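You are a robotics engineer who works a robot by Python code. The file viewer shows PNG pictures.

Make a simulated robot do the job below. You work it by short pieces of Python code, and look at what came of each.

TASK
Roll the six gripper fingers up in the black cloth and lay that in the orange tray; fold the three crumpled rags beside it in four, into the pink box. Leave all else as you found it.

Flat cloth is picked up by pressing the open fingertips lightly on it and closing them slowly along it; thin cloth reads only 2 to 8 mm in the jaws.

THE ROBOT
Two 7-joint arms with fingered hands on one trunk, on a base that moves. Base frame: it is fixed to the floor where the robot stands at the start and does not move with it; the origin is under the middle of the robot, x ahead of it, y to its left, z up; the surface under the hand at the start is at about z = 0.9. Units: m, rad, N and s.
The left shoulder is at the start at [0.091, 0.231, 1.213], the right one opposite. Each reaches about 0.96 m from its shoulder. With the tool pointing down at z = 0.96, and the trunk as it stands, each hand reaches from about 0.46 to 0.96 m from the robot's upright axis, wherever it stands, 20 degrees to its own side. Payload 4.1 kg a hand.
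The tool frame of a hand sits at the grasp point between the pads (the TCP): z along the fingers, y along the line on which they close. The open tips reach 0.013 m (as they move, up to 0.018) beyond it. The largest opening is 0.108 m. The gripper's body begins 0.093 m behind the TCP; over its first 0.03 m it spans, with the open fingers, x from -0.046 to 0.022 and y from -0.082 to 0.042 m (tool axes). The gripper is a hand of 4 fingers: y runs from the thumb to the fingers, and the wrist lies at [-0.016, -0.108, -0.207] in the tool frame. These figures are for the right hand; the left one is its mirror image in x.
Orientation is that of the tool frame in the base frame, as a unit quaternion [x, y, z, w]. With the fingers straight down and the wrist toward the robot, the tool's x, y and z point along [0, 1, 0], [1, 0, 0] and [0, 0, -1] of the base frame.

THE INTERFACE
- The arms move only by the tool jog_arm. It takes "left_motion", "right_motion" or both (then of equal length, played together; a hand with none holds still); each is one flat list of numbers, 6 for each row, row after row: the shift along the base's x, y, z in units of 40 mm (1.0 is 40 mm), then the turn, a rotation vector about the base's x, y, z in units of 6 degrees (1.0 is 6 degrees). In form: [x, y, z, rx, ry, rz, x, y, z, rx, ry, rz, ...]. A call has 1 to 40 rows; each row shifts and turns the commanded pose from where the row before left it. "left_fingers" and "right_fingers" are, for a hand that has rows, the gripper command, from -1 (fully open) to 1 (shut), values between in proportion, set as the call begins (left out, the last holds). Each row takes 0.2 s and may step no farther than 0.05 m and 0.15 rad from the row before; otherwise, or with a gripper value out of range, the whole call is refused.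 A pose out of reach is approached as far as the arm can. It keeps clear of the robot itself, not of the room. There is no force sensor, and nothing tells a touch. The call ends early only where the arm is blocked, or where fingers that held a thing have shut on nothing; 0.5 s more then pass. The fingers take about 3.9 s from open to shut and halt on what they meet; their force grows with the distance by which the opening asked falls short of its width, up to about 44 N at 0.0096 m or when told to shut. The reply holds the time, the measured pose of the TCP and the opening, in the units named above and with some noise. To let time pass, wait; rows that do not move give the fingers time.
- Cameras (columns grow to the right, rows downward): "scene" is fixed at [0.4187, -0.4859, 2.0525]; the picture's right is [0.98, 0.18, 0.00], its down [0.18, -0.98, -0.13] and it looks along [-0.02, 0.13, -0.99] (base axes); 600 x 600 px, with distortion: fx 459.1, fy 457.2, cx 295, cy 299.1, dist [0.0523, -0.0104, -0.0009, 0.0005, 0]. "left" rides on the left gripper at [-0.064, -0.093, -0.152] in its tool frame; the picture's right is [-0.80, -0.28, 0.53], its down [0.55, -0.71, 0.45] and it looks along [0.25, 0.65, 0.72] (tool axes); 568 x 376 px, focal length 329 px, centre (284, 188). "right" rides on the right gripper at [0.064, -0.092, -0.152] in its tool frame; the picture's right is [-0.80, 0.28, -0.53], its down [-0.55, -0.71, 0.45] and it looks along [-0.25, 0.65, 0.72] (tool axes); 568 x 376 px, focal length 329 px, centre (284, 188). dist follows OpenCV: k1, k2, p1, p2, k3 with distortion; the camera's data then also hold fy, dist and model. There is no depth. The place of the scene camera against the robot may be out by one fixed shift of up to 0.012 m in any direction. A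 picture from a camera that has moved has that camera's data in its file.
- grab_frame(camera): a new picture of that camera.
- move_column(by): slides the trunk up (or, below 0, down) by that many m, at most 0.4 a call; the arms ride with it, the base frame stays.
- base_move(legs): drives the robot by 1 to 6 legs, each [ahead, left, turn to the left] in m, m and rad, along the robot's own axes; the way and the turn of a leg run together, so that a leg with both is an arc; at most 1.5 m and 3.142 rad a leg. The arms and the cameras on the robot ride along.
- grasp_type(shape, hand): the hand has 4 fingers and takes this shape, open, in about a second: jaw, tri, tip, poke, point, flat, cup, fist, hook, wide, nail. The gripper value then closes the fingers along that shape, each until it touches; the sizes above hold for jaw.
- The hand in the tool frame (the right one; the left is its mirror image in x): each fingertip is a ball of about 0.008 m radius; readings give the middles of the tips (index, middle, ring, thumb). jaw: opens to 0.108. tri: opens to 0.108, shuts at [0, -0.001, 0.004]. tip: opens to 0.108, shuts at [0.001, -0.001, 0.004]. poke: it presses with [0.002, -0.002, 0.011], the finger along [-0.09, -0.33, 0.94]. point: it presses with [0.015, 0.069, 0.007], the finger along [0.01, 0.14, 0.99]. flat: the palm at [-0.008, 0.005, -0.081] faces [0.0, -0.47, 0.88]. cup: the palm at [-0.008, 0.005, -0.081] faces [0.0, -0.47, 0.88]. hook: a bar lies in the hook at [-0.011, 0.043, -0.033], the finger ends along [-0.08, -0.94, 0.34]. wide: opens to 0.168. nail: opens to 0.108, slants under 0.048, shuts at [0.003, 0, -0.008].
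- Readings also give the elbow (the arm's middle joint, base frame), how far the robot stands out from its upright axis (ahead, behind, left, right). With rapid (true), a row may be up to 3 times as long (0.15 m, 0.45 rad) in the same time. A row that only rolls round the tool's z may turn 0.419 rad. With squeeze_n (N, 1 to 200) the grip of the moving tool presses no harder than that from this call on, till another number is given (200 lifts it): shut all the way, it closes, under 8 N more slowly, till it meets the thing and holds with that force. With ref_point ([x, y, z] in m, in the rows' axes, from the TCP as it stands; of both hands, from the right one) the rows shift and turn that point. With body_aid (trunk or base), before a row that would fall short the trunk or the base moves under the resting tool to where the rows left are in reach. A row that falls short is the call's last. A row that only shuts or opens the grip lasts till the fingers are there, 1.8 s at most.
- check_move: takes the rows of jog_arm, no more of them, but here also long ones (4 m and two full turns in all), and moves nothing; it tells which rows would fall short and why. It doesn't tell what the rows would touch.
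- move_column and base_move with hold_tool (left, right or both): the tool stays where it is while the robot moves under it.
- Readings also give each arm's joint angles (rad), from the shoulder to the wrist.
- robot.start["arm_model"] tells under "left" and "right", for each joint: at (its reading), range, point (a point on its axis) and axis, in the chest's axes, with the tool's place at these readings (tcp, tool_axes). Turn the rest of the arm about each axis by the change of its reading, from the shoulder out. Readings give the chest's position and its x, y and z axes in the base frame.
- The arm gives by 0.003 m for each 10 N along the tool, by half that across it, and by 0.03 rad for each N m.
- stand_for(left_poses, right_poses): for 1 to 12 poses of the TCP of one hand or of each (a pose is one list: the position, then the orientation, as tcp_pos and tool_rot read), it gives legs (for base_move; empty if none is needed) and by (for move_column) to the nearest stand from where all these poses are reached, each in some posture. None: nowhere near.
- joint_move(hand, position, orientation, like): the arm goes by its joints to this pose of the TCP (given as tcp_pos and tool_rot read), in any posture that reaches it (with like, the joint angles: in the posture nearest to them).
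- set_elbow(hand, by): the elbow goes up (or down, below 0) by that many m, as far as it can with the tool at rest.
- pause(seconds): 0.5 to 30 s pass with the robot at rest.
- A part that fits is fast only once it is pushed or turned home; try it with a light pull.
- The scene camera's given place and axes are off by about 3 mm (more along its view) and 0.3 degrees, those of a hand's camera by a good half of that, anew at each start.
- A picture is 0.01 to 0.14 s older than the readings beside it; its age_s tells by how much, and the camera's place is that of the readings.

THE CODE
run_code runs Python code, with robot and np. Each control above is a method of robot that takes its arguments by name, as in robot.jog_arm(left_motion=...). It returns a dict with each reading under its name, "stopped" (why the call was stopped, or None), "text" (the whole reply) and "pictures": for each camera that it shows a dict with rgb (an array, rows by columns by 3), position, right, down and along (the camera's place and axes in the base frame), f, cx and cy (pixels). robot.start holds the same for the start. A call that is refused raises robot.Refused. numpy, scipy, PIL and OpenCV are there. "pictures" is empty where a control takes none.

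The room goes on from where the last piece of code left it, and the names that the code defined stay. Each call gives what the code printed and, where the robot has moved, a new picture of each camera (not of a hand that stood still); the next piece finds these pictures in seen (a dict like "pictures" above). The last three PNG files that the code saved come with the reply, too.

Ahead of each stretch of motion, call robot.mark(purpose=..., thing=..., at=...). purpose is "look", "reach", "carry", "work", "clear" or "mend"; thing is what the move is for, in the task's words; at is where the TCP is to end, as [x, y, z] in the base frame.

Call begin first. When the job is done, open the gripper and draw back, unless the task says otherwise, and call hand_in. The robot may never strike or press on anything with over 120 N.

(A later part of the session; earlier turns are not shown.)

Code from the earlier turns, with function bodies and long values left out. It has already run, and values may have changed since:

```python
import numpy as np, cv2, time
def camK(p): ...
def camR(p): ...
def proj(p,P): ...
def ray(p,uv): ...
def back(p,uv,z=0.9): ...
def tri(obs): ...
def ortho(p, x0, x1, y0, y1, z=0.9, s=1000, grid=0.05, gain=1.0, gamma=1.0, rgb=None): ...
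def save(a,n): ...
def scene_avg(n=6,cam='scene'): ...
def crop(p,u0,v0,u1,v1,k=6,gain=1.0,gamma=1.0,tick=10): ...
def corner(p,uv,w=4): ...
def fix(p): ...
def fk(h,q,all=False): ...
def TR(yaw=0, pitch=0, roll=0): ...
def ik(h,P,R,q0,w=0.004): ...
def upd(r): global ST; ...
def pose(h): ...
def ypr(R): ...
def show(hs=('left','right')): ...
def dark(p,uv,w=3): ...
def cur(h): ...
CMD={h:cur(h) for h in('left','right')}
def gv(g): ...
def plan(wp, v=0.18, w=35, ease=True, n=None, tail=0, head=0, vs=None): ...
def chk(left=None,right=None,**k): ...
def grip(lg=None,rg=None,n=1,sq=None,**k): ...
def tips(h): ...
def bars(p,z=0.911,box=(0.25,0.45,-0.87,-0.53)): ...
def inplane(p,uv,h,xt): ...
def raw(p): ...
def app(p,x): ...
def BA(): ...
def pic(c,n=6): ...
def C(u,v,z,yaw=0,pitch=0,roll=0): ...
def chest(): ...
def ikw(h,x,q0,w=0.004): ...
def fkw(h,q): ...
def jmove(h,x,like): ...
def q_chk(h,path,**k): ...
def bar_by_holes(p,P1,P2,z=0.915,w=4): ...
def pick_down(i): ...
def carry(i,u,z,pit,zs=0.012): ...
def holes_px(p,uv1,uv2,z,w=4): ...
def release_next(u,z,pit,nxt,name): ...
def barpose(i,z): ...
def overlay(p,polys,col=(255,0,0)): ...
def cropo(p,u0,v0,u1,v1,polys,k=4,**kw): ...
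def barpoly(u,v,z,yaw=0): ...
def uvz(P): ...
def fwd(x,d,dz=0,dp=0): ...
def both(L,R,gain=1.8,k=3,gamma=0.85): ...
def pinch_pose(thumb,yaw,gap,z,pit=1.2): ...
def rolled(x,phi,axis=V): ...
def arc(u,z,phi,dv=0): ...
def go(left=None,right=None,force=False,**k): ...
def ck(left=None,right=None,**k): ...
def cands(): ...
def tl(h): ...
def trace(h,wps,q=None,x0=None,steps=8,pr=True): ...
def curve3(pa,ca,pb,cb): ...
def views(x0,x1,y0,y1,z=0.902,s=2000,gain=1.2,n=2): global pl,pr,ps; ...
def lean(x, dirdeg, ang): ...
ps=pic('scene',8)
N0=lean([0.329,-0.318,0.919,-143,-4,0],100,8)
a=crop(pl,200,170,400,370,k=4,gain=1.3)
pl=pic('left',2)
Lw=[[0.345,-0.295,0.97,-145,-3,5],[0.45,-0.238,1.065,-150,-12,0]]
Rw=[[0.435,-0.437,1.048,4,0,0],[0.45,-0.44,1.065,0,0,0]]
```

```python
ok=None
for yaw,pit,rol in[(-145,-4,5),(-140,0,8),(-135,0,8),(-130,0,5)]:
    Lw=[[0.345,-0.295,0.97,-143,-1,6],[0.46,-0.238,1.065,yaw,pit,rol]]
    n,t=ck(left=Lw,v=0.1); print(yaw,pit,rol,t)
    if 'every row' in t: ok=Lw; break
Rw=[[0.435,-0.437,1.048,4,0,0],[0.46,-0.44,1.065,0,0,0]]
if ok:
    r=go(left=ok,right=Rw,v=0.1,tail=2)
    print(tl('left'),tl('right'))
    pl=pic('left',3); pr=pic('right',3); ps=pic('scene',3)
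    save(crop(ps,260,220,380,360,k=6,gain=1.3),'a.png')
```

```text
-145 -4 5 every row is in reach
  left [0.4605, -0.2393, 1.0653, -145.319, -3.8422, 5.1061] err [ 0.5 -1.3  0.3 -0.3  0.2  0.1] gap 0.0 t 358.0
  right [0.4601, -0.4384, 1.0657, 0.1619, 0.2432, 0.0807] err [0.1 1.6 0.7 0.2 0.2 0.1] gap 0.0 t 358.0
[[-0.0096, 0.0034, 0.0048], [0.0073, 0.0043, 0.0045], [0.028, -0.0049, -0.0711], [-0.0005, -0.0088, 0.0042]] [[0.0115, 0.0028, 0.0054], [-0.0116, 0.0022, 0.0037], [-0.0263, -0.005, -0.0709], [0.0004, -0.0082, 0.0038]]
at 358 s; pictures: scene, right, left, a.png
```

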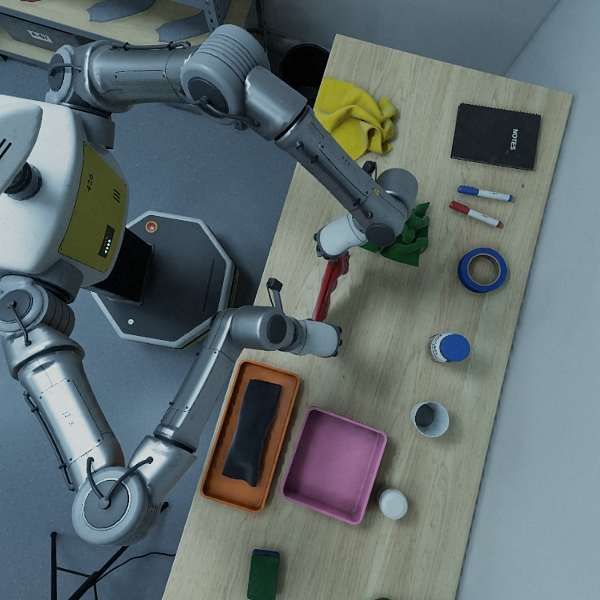

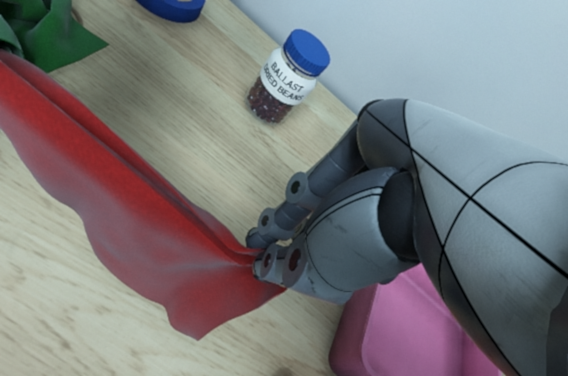

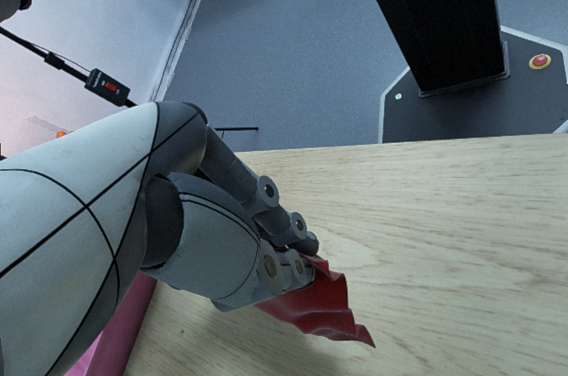

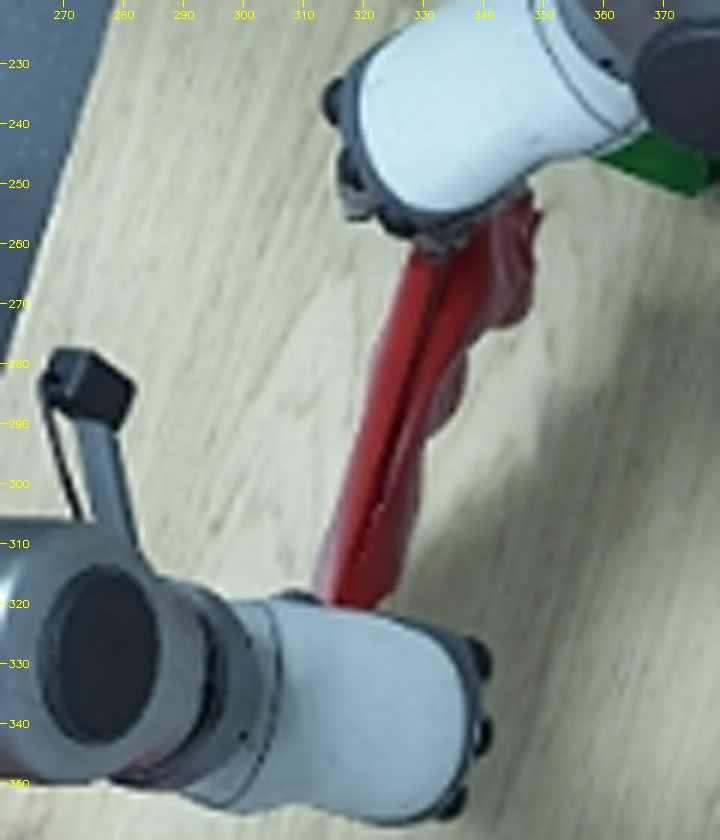

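```python
P=[(0.472,1.032),(0.43,1.005),(0.375,0.957),(0.340,0.921)]
Lw=[[x,-0.237,z,y,p,5] for (x,z),y,p in zip(P,(-142,-145,-148,-150),(-2,-3,-3,-3))]
Rw=[[x,-0.441,z,0,0,0] for (x,z) in P]
print(ck(left=Lw,right=Rw,v=0.08))
robot.mark(purpose='mend',thing='lay the half-folded red rag flat again',at=Lw[-1][:3])
r=go(left=Lw,right=Rw,v=0.08,tail=1)
views(0.27,0.57,-0.52,-0.16,s=2500,n=3,gain=1.3)
```

```text
(15, 'every row is in reach')
  left [0.3404, -0.2387, 0.9212, -149.9375, -2.7647, 5.022] err [ 0.4 -1.7  0.2  0.1  0.2  0. ] gap 0.0 t 362.4
  right [0.3404, -0.4393, 0.9219, -0.0005, 0.3242, 0.1621] err [ 0.4  1.7  0.9 -0.   0.3  0.2] gap 0.0 t 362.4
at 362 s; pictures: scene, right, left, a.png, b.png, c.png
```

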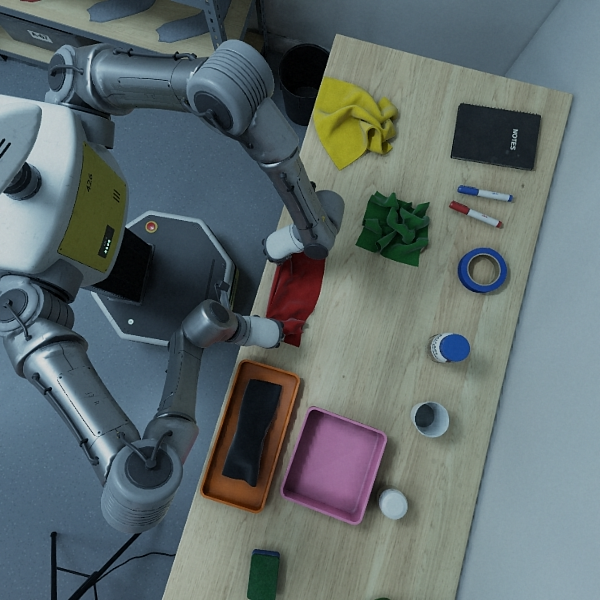

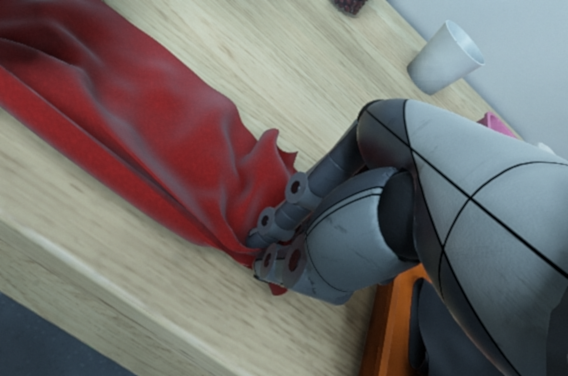

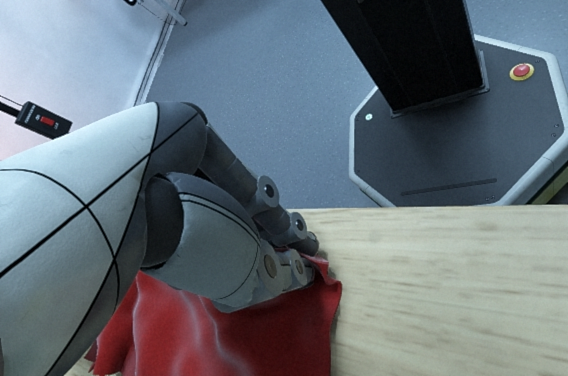

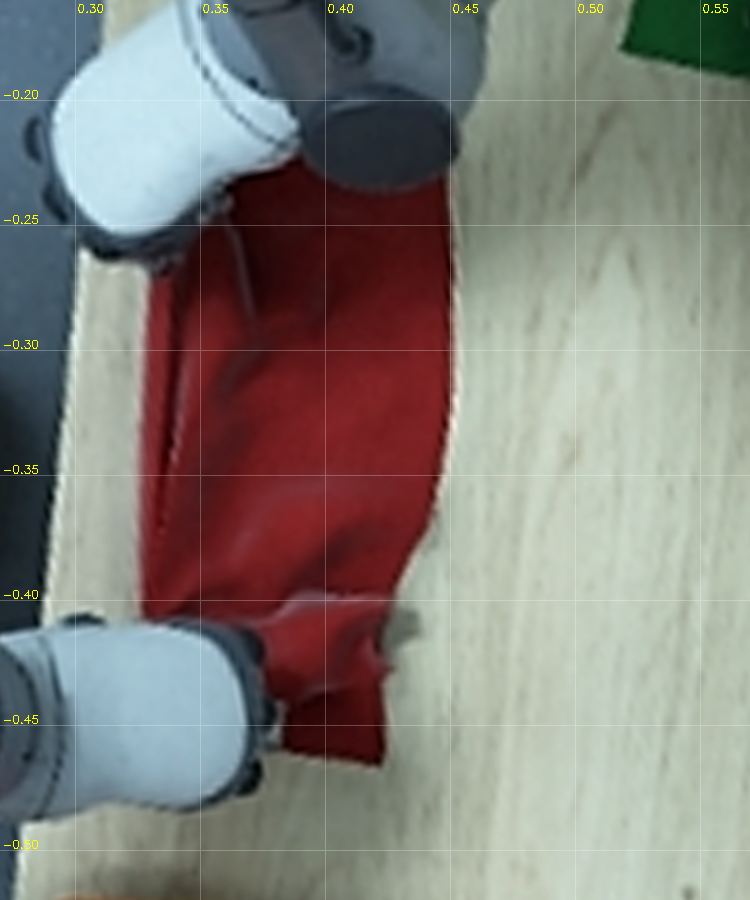

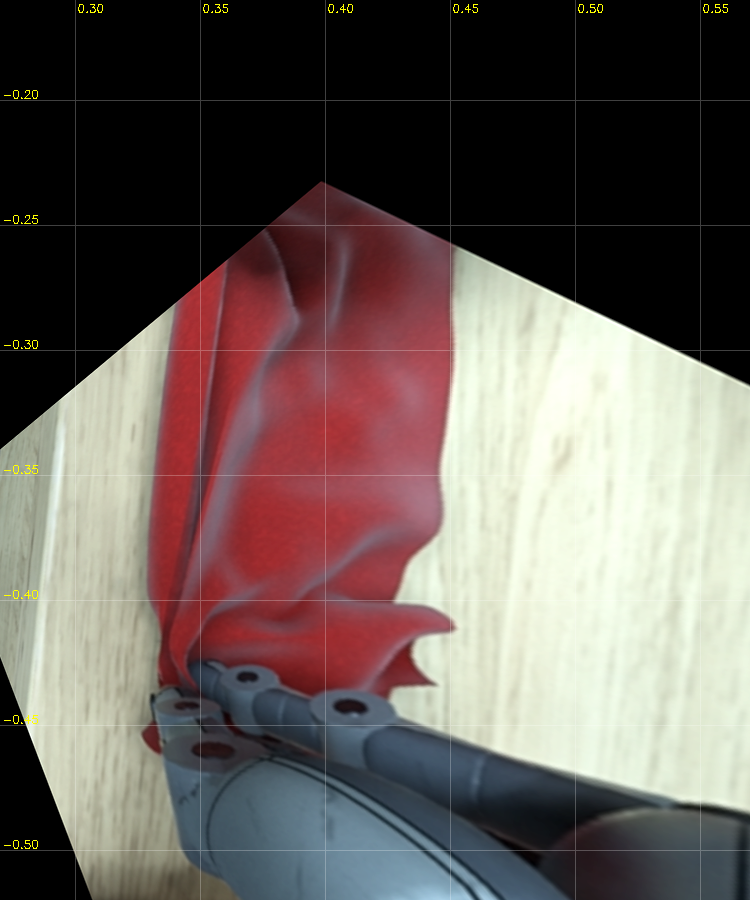

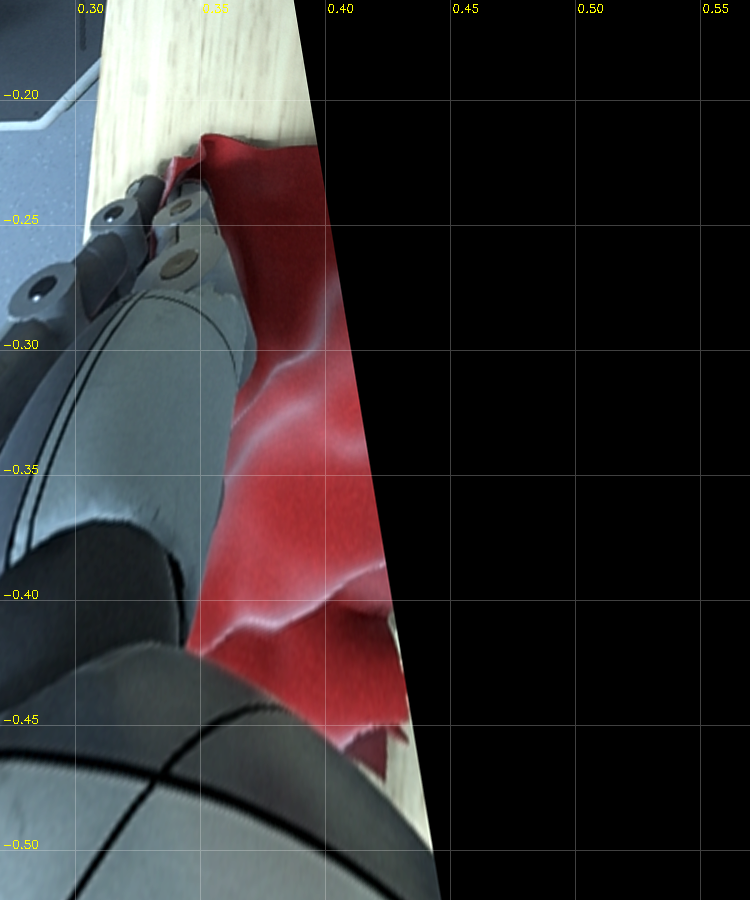

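```python
Cc=np.array([0.338,-0.341])
def sw(th,r,z,yaw=None,pit=0,rol=0):
    t=np.radians(th); return [Cc[0]+r*np.sin(t),Cc[1]-r*np.cos(t),z,th*0.9 if yaw is None else yaw,pit,rol]
Rw=[sw(15,0.096,0.945),sw(40,0.091,0.958),sw(65,0.091,0.958),sw(90,0.091,0.955)]
trace('right',Rw); print(ck(right=Rw,v=0.06,w=26))
robot.mark(purpose='work',thing='second fold of the red rag',at=[0.338,-0.241,0.93])
r=go(right=Rw,v=0.06,w=26)
views(0.27,0.57,-0.52,-0.16,s=2500,n=3,gain=1.3)
```

```text
right [0.363, -0.434, 0.945, 13.5, 0.0, 0.0] q [1.15, 1.19, -1.4, 2.48, 0.63, -1.27, 1.5] e 0.0001 maxstep 0.29 elb [ 0.18 -0.8   1.19]
right [0.396, -0.411, 0.958, 36.0, 0.0, 0.0] q [1.08, 1.15, -1.19, 2.34, 0.88, -1.06, 0.94] e 0.0001 maxstep 0.08 elb [ 0.18 -0.8   1.17]
right [0.42, -0.379, 0.958, 58.5, 0.0, 0.0] q [1.08, 1.05, -1.08, 2.17, 1.22, -0.97, 0.36] e 0.0 maxstep 0.07 elb [ 0.2  -0.78  1.15]
right [0.429, -0.341, 0.955, 81.0, 0.0, 0.0] q [1.16, 0.93, -1.07, 1.99, 1.56, -1.0, -0.18] e 0.0 maxstep 0.07 elb [ 0.24 -0.74  1.15]
(17, 'every row is in reach')
  right [0.4288, -0.341, 0.9548, 81.0534, -0.1321, 0.2195] err [-0.2  0.  -0.2  0.1 -0.1  0.2] gap 0.0 t 366.3
at 366 s; pictures: scene, right, a.png, b.png, c.png
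```

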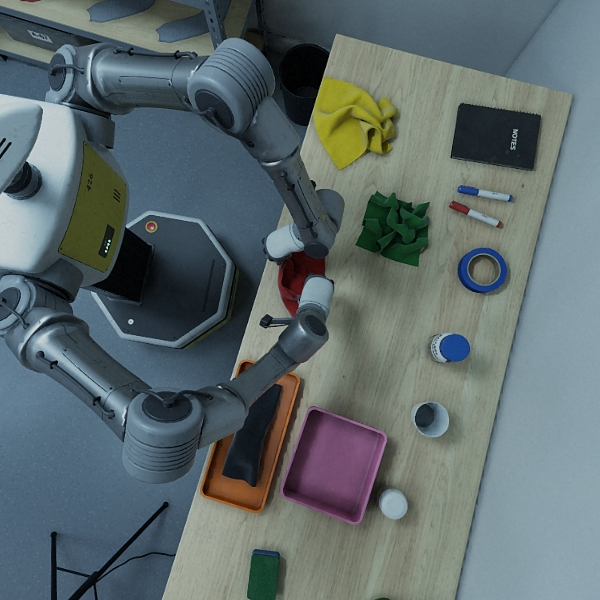

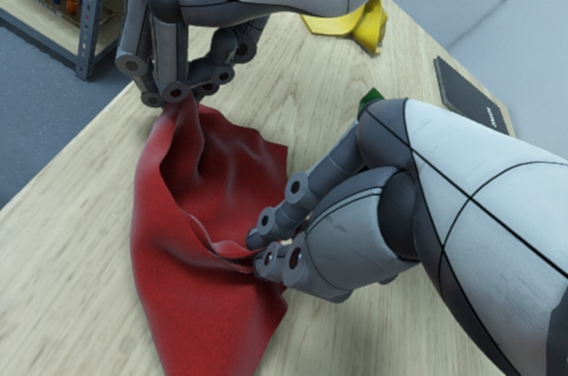

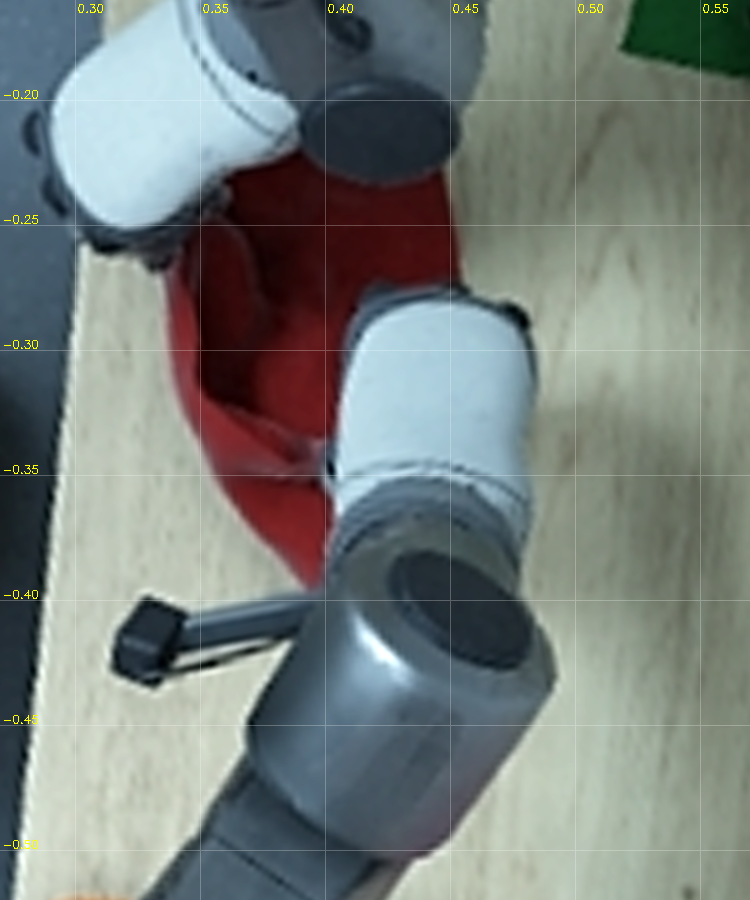

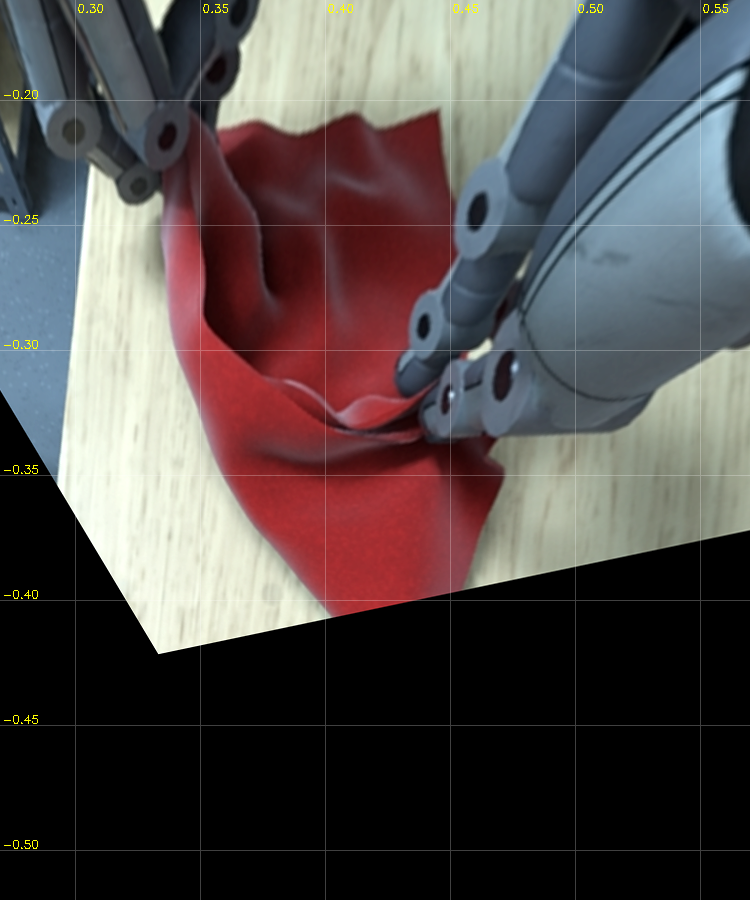

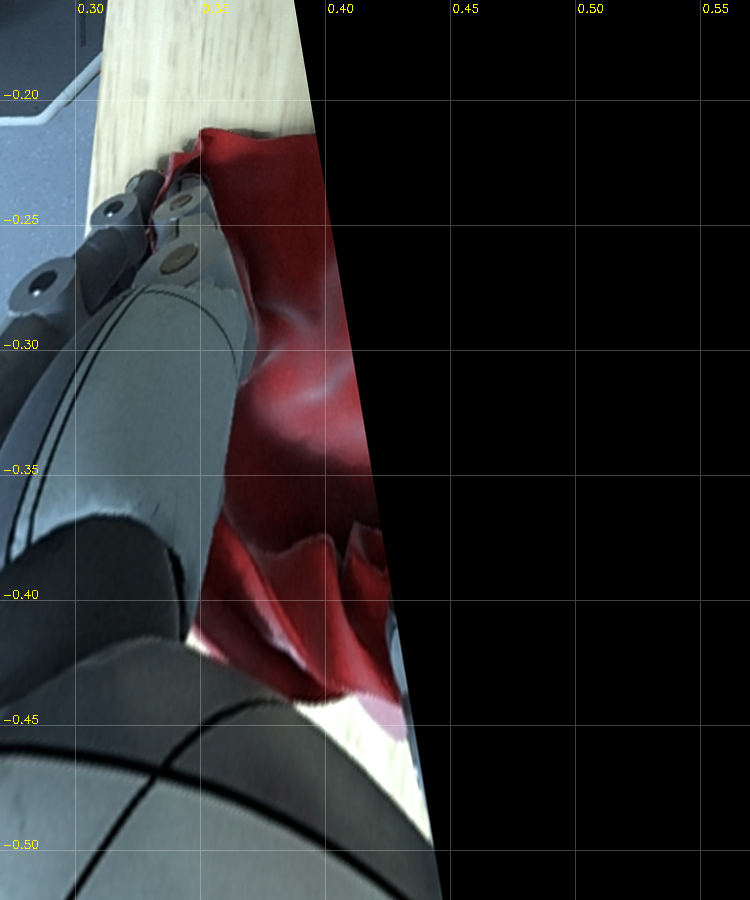

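```python
Lc=CMD['left'].copy()
r=grip(lg=0.018,n=1)
Lw=[Lc+[0,0.006,0.035,0,0,0],[0.37,-0.15,1.0,-130,0,2],[0.44,-0.07,1.03,-100,0,0]]
Rw=[sw(95,0.092,0.953),sw(112,0.097,0.947),sw(135,0.10,0.942)]
print(ck(left=Lw,right=Rw,vs=[0.06,0.1,0.1],w=26))
r=go(left=Lw,right=Rw,vs=[0.06,0.1,0.1],w=26,lg=0.036)
views(0.27,0.57,-0.52,-0.16,s=2500,n=3,gain=1.3)
```

```text
grip left [0.34, -0.2368, 0.921, -149.8382, -2.7618, 5.0269] gap 0.0205 t 367.6 
(15, 'left hand would fall short: row 11, 12, 14 (row 11: joint 3, 5 at its end (1 is at the shoulder); short by 0.02 m and 0.087 rad; another posture of th')
Traceback (most recent call last):
  File "code144", line 7, in <module>
    r=go(left=Lw,right=Rw,vs=[0.06,0.1,0.1],w=26,lg=0.036)
  File "code75", line 8, in go
    if 'every row is in reach' not in t and not force: raise Exception(t)
                                                       ^^^^^^^^^^^^^^^^^^
Exception: left hand would fall short: row 11, 12, 14 (row 11: joint 3, 5 at its end (1 is at the shoulder); short by 0.02 m and 0.087 rad; another posture of the arm reaches the last pose; with body_aid the robot looks for a place from which the rows are in reach)
left fingertips at the last pose, as now bent (base frame): [[0.427, -0.085, 1.026], [0.447, -0.088, 1.026], [0.468, -0.068, 1.09], [0.443, -0.052, 1.027]]
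right fingertips at the last pose, as now bent (base frame): [[0.397, -0.274, 0.937], [0.419, -0.263, 0.939], [0.435, -0.26, 1.013], [0.412, -0.277, 0.938]]
at 368 s; pictures: scene, left
```

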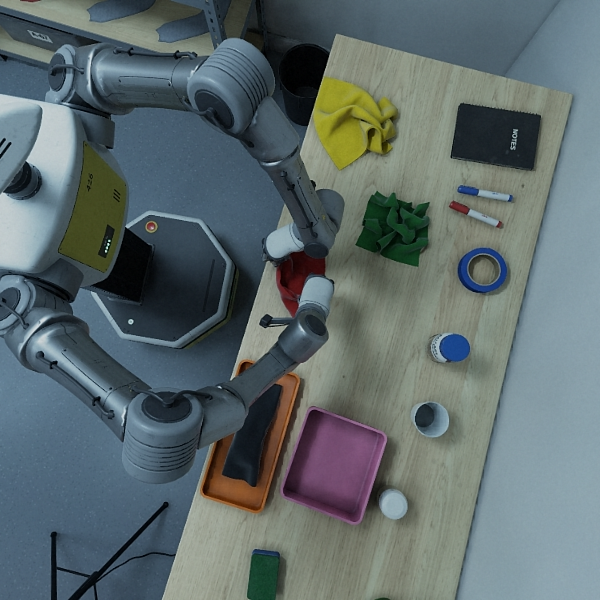

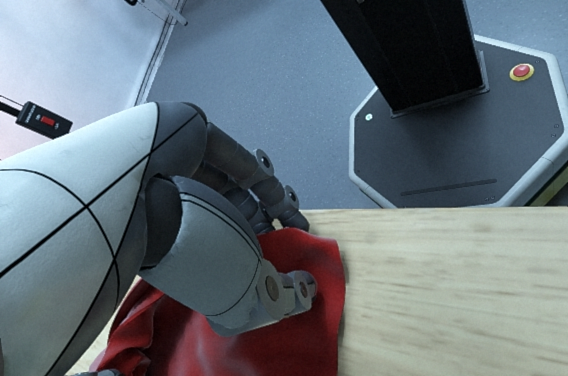

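```python
show()
for a in [(0,10,0,10),(8,8,8,8),(10,0,10,0),(0,15,0,15),(10,15,10,15),(-8,5,-8,5)]:
    Lw=[Lc+[0,0.006,0.035,0,0,0],[0.375,-0.15,1.0,-130,a[0],a[1]],[0.44,-0.08,1.02,-100,a[2],a[3]]]
    print(a,ck(left=Lw,vs=[0.06,0.1,0.1],w=26))
```

```text
left [0.34, -0.2368, 0.921] [-149.8   -2.8    5. ] gap 0.0205 q [2.204, 0.318, -2.496, 1.63, -2.796, -0.916, -2.517] elb [0.246, -0.116, 1.416]
right [0.4288, -0.3408, 0.9551] [81.1 -0.   0.2] gap 0.0 q [2.025, 0.824, -2.477, 1.883, 0.447, 0.298, 1.206] elb [0.248, -0.632, 1.393]
t 367.6 stopped None base [-0.1626, -0.277, 0.013] chest [-0.158, -0.2785, 1.1892]
(0, 10, 0, 10) (15, 'every row is in reach')
(8, 8, 8, 8) (15, 'every row is in reach')
(10, 0, 10, 0) (15, 'every row is in reach')
(0, 15, 0, 15) (15, 'every row is in reach')
(10, 15, 10, 15) (15, 'every row is in reach')
(-8, 5, -8, 5) (15, 'left hand would fall short: row 8, 9, 10, 11, 12, 13, 14 (row 8: joint 3, 5 at its end (1 is at the shoulder); short by 0.008 m and 0.035 rad; another')
at 368 s; pictures: scene
```

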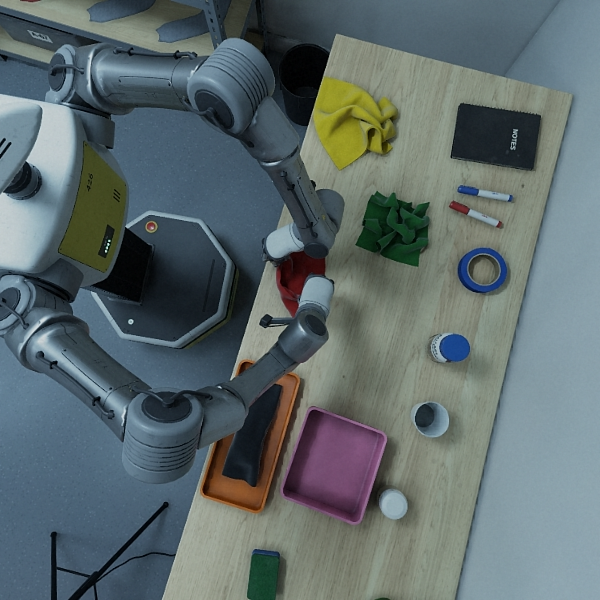

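```python
Lw=[Lc+[0,0.006,0.035,0,0,0],[0.375,-0.15,1.0,-130,0,10],[0.44,-0.08,1.02,-100,0,10]]
print(ck(left=Lw,right=Rw,vs=[0.06,0.1,0.1],w=26))
r=go(left=Lw,right=Rw,vs=[0.06,0.1,0.1],w=26,lg=0.036)
show()
views(0.27,0.57,-0.47,-0.16,s=2800,n=3,gain=1.3)
```

```text
(15, 'every row is in reach')
  left [0.4408, -0.0796, 1.0199, -100.1717, 0.3733, 10.0574] err [ 0.8  0.4 -0.1 -0.2  0.4  0.1] gap 0.0356 t 372.0
  right [0.409, -0.2698, 0.9417, 121.4345, -0.1103, 0.031] err [ 0.3  0.5 -0.3 -0.1 -0.1  0. ] gap 0.0 t 372.0
left [0.4408, -0.0796, 1.0199] [-100.2    0.4   10.1] gap 0.0356 q [2.255, 0.859, -2.564, 1.656, -2.861, -0.759, -2.03] elb [0.195, 0.079, 1.46]
right [0.409, -0.2698, 0.9417] [121.4  -0.1   0. ] gap 0.0 q [1.866, 0.634, -2.25, 1.491, -0.07, 0.831, 1.218] elb [0.29, -0.575, 1.33]
t 372.0 stopped None base [-0.1626, -0.277, 0.013] chest [-0.1577, -0.2769, 1.1885]
at 372 s; pictures: scene, right, left, a.png, b.png, c.png
```

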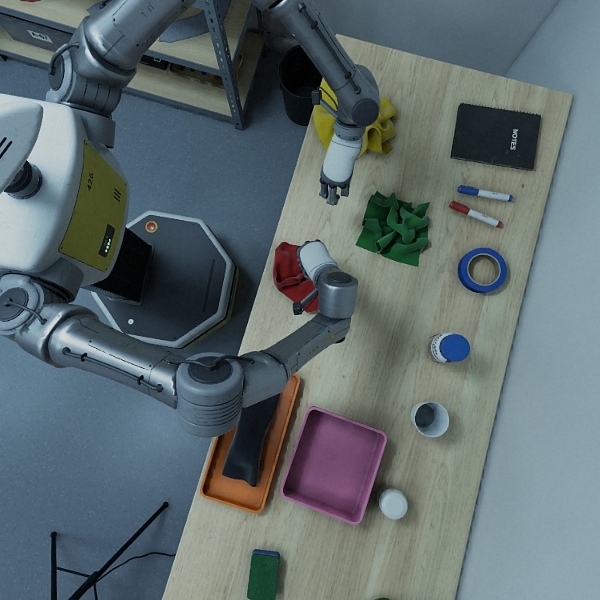

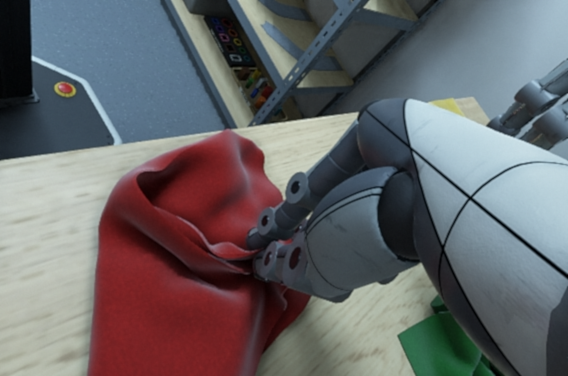

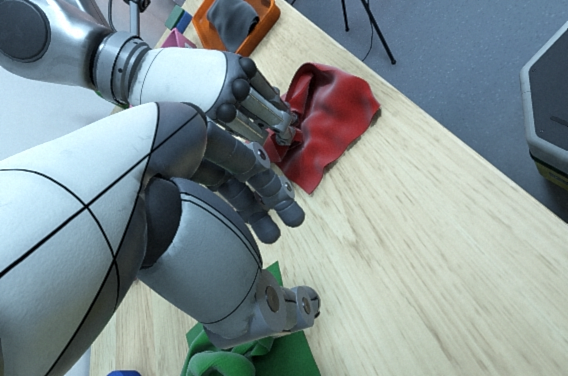

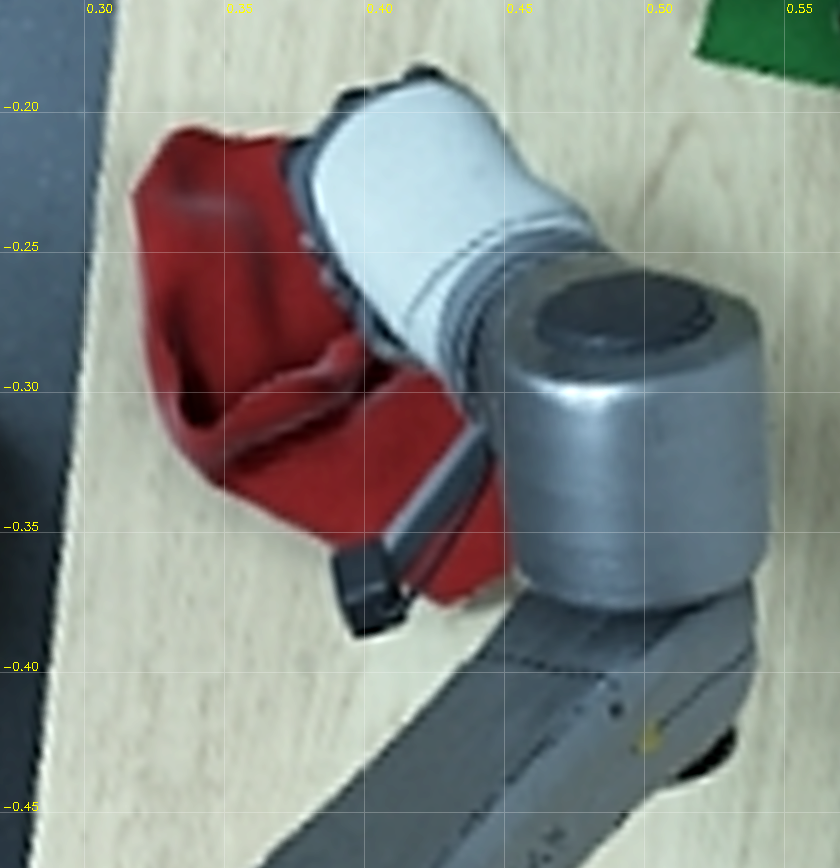

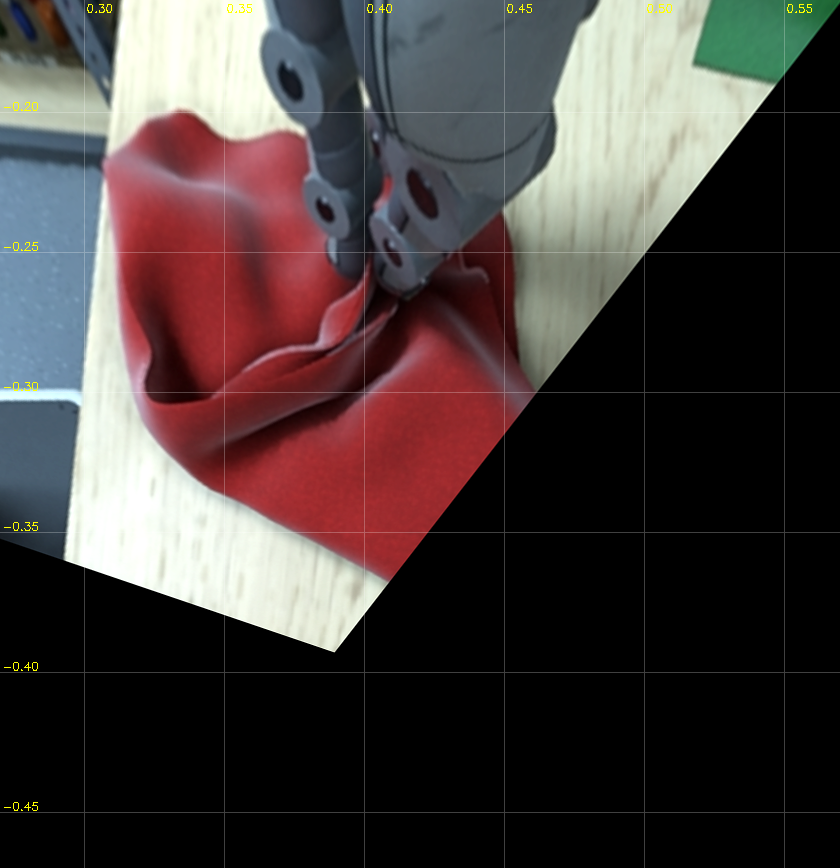

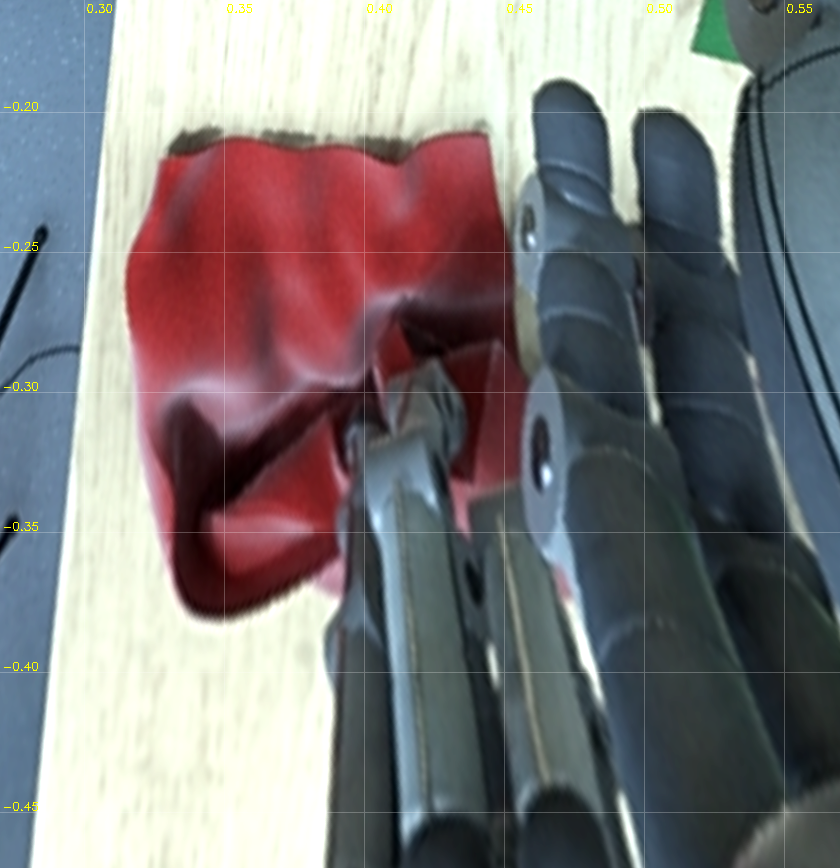

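```python
Rw=[[0.378,-0.246,0.942,140,0,0],[0.333,-0.236,0.936,160,0,0]]
print(ck(right=Rw,v=0.06,w=24))
r=go(right=Rw,v=0.06,w=24)
show()
views(0.27,0.57,-0.42,-0.16,s=3000,n=3,gain=1.3)
```

```text
(10, 'every row is in reach')
  right [0.3337, -0.2351, 0.9362, 160.0497, 0.0658, 0.0938] err [0.7 0.9 0.2 0.  0.1 0.1] gap 0.0 t 374.6
left [0.4408, -0.0793, 1.0199] [-100.2    0.4   10.1] gap 0.0356 q [2.255, 0.857, -2.564, 1.656, -2.861, -0.761, -2.03] elb [0.195, 0.079, 1.46]
right [0.3337, -0.2351, 0.9362] [160.    0.1   0.1] gap 0.0 q [1.887, 0.464, -2.18, 1.45, -0.255, 1.121, 0.925] elb [0.299, -0.508, 1.324]
t 374.6 stopped None base [-0.1626, -0.277, 0.013] chest [-0.1579, -0.2765, 1.1885]
at 375 s; pictures: scene, right, a.png, b.png, c.png
```

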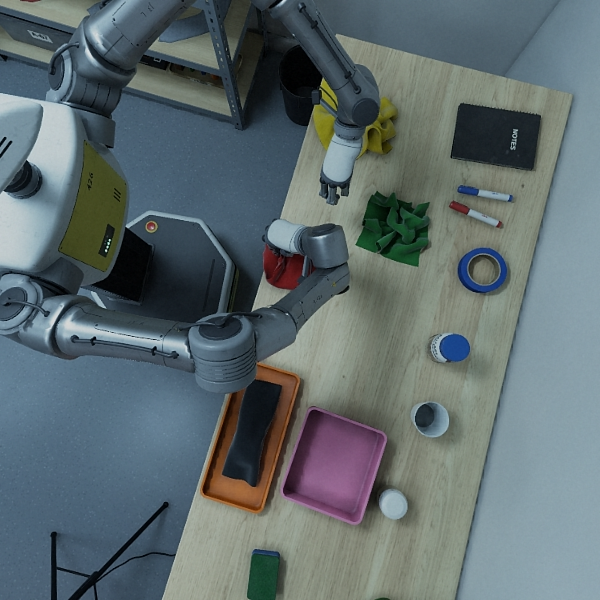

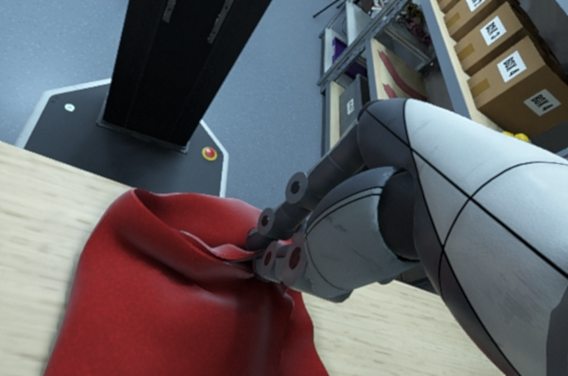

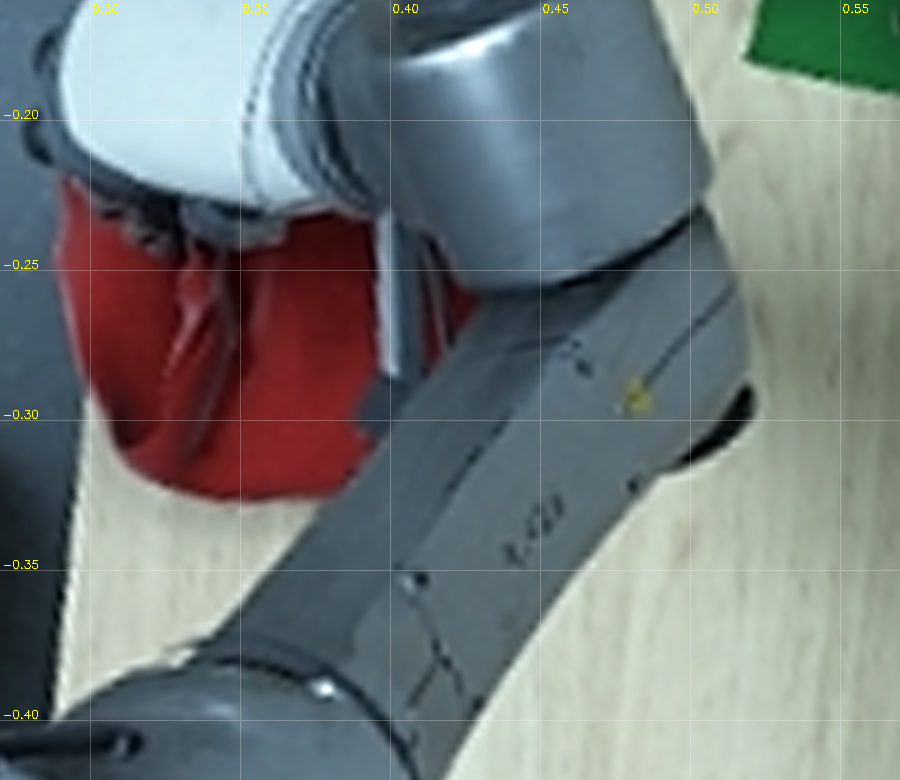

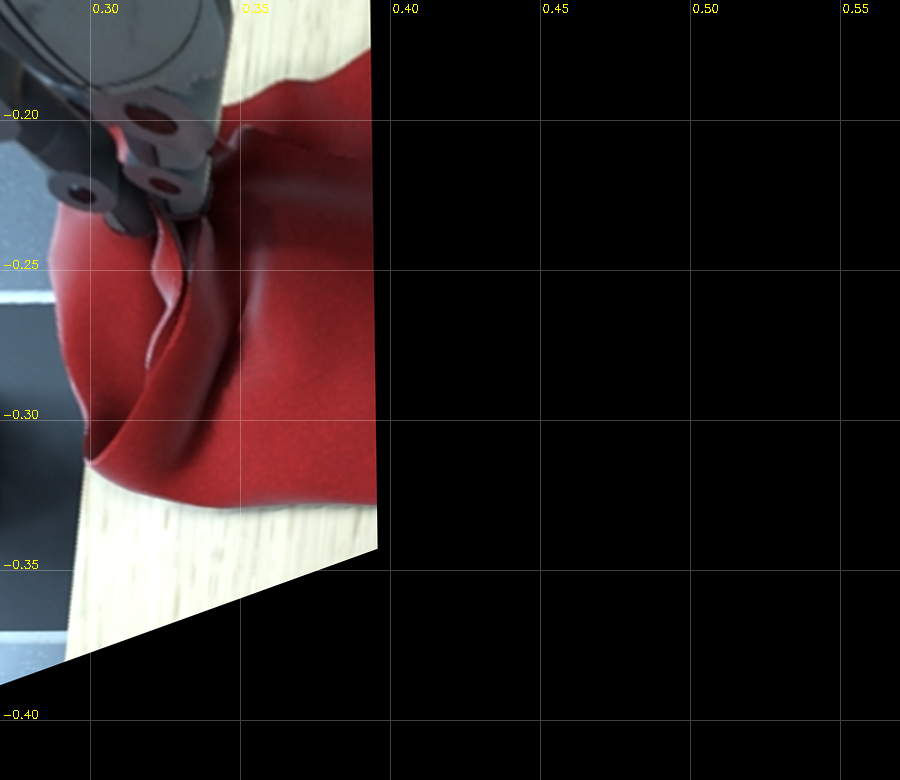

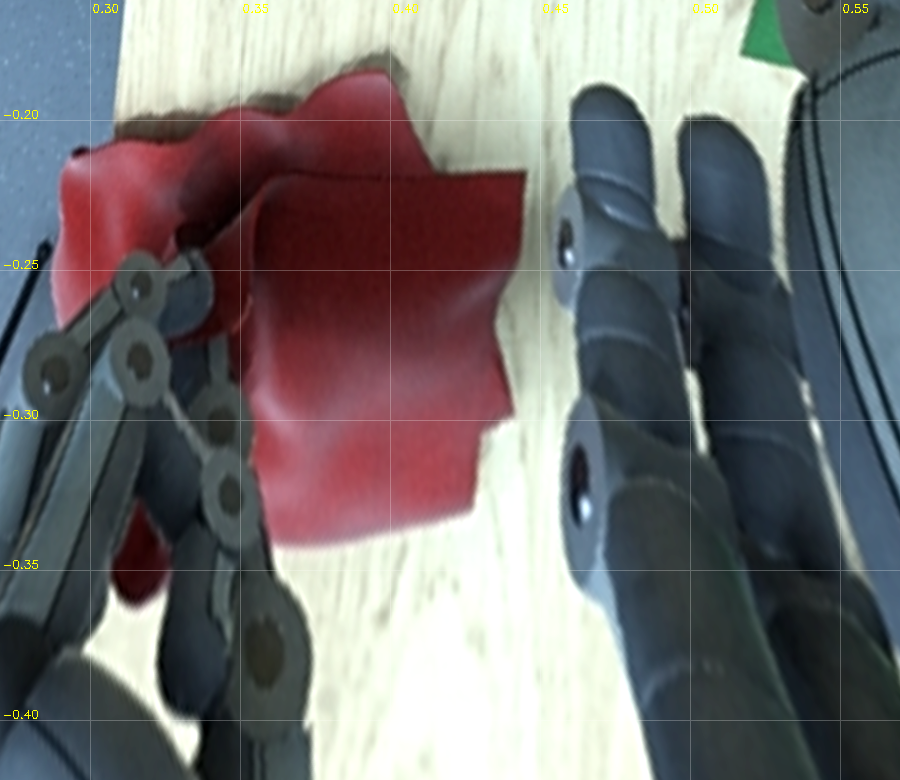

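```python
Pn=np.array([0.388,-0.190,0.9175,-86,40,0])
Lw=[[0.41,-0.13,0.985,-92,25,4],Pn+[0,0.012,0.025,0,0,0],Pn]
trace('left',Lw); print(ck(left=Lw,vs=[0.1,0.08,0.03],w=25))
print(ck(right=[[0.302,-0.228,0.94,174,0,0]],v=0.04,w=20))
```

```text
left [0.41, -0.13, 0.985, -92.0, 25.0, 4.0] q [1.94, 1.03, -2.29, 1.66, -2.67, -0.79, -2.12] e 0.0 maxstep 0.05 elb [0.21 0.16 1.37]
left [0.388, -0.178, 0.942, -86.0, 40.0, 0.0] q [1.6, 1.06, -2.02, 1.67, -2.54, -0.77, -2.29] e 0.0 maxstep 0.05 elb [0.22 0.2  1.28]
left [0.388, -0.19, 0.918, -86.0, 40.0, 0.0] q [1.55, 1.01, -2.01, 1.64, -2.52, -0.76, -2.34] e 0.0 maxstep 0.01 elb [0.23 0.19 1.26]
(16, 'every row is in reach')
(6, 'every row is in reach')
at 375 s; pictures: scene
```

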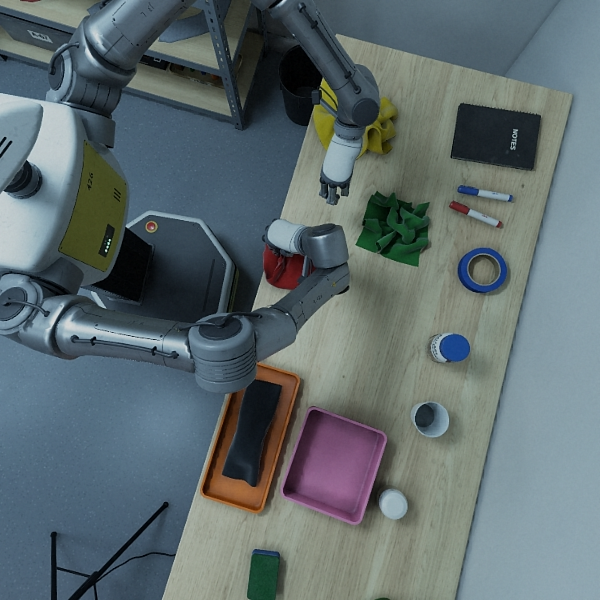

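```python
robot.mark(purpose='work',thing='hold the lower half of the red rag',at=[float(v) for v in Pn[:3]])
Rl=lean(CMD['right'],-95,8)
r=go(left=Lw,right=[CMD['right']+(Rl-CMD['right'])*f for f in(0.6,0.95,1)],vs=[0.1,0.08,0.03],w=25,lg=0.0,sq=15,tail=1)
print(tips('left'))
views(0.27,0.50,-0.36,-0.14,s=3600,n=3,gain=1.3)
```

```text
left [0.3883, -0.1893, 0.9182, -85.9223, 40.0211, -0.1432] err [ 0.3  0.7  0.7  0.1  0.  -0.1] gap 0.0 t 379.2
  right [0.3334, -0.2351, 0.9354, 159.8763, 2.0315, -7.7169] err [ 0.4  0.9 -0.6 -0.3 -0.   0. ] gap 0.0 t 379.2
[[ 0.3786 -0.1929  0.9156]
 [ 0.396  -0.1894  0.9151]
 [ 0.4121 -0.1388  0.9698]
 [ 0.3866 -0.1857  0.9112]]
at 379 s; pictures: scene, right, left, a.png, b.png, c.png
```

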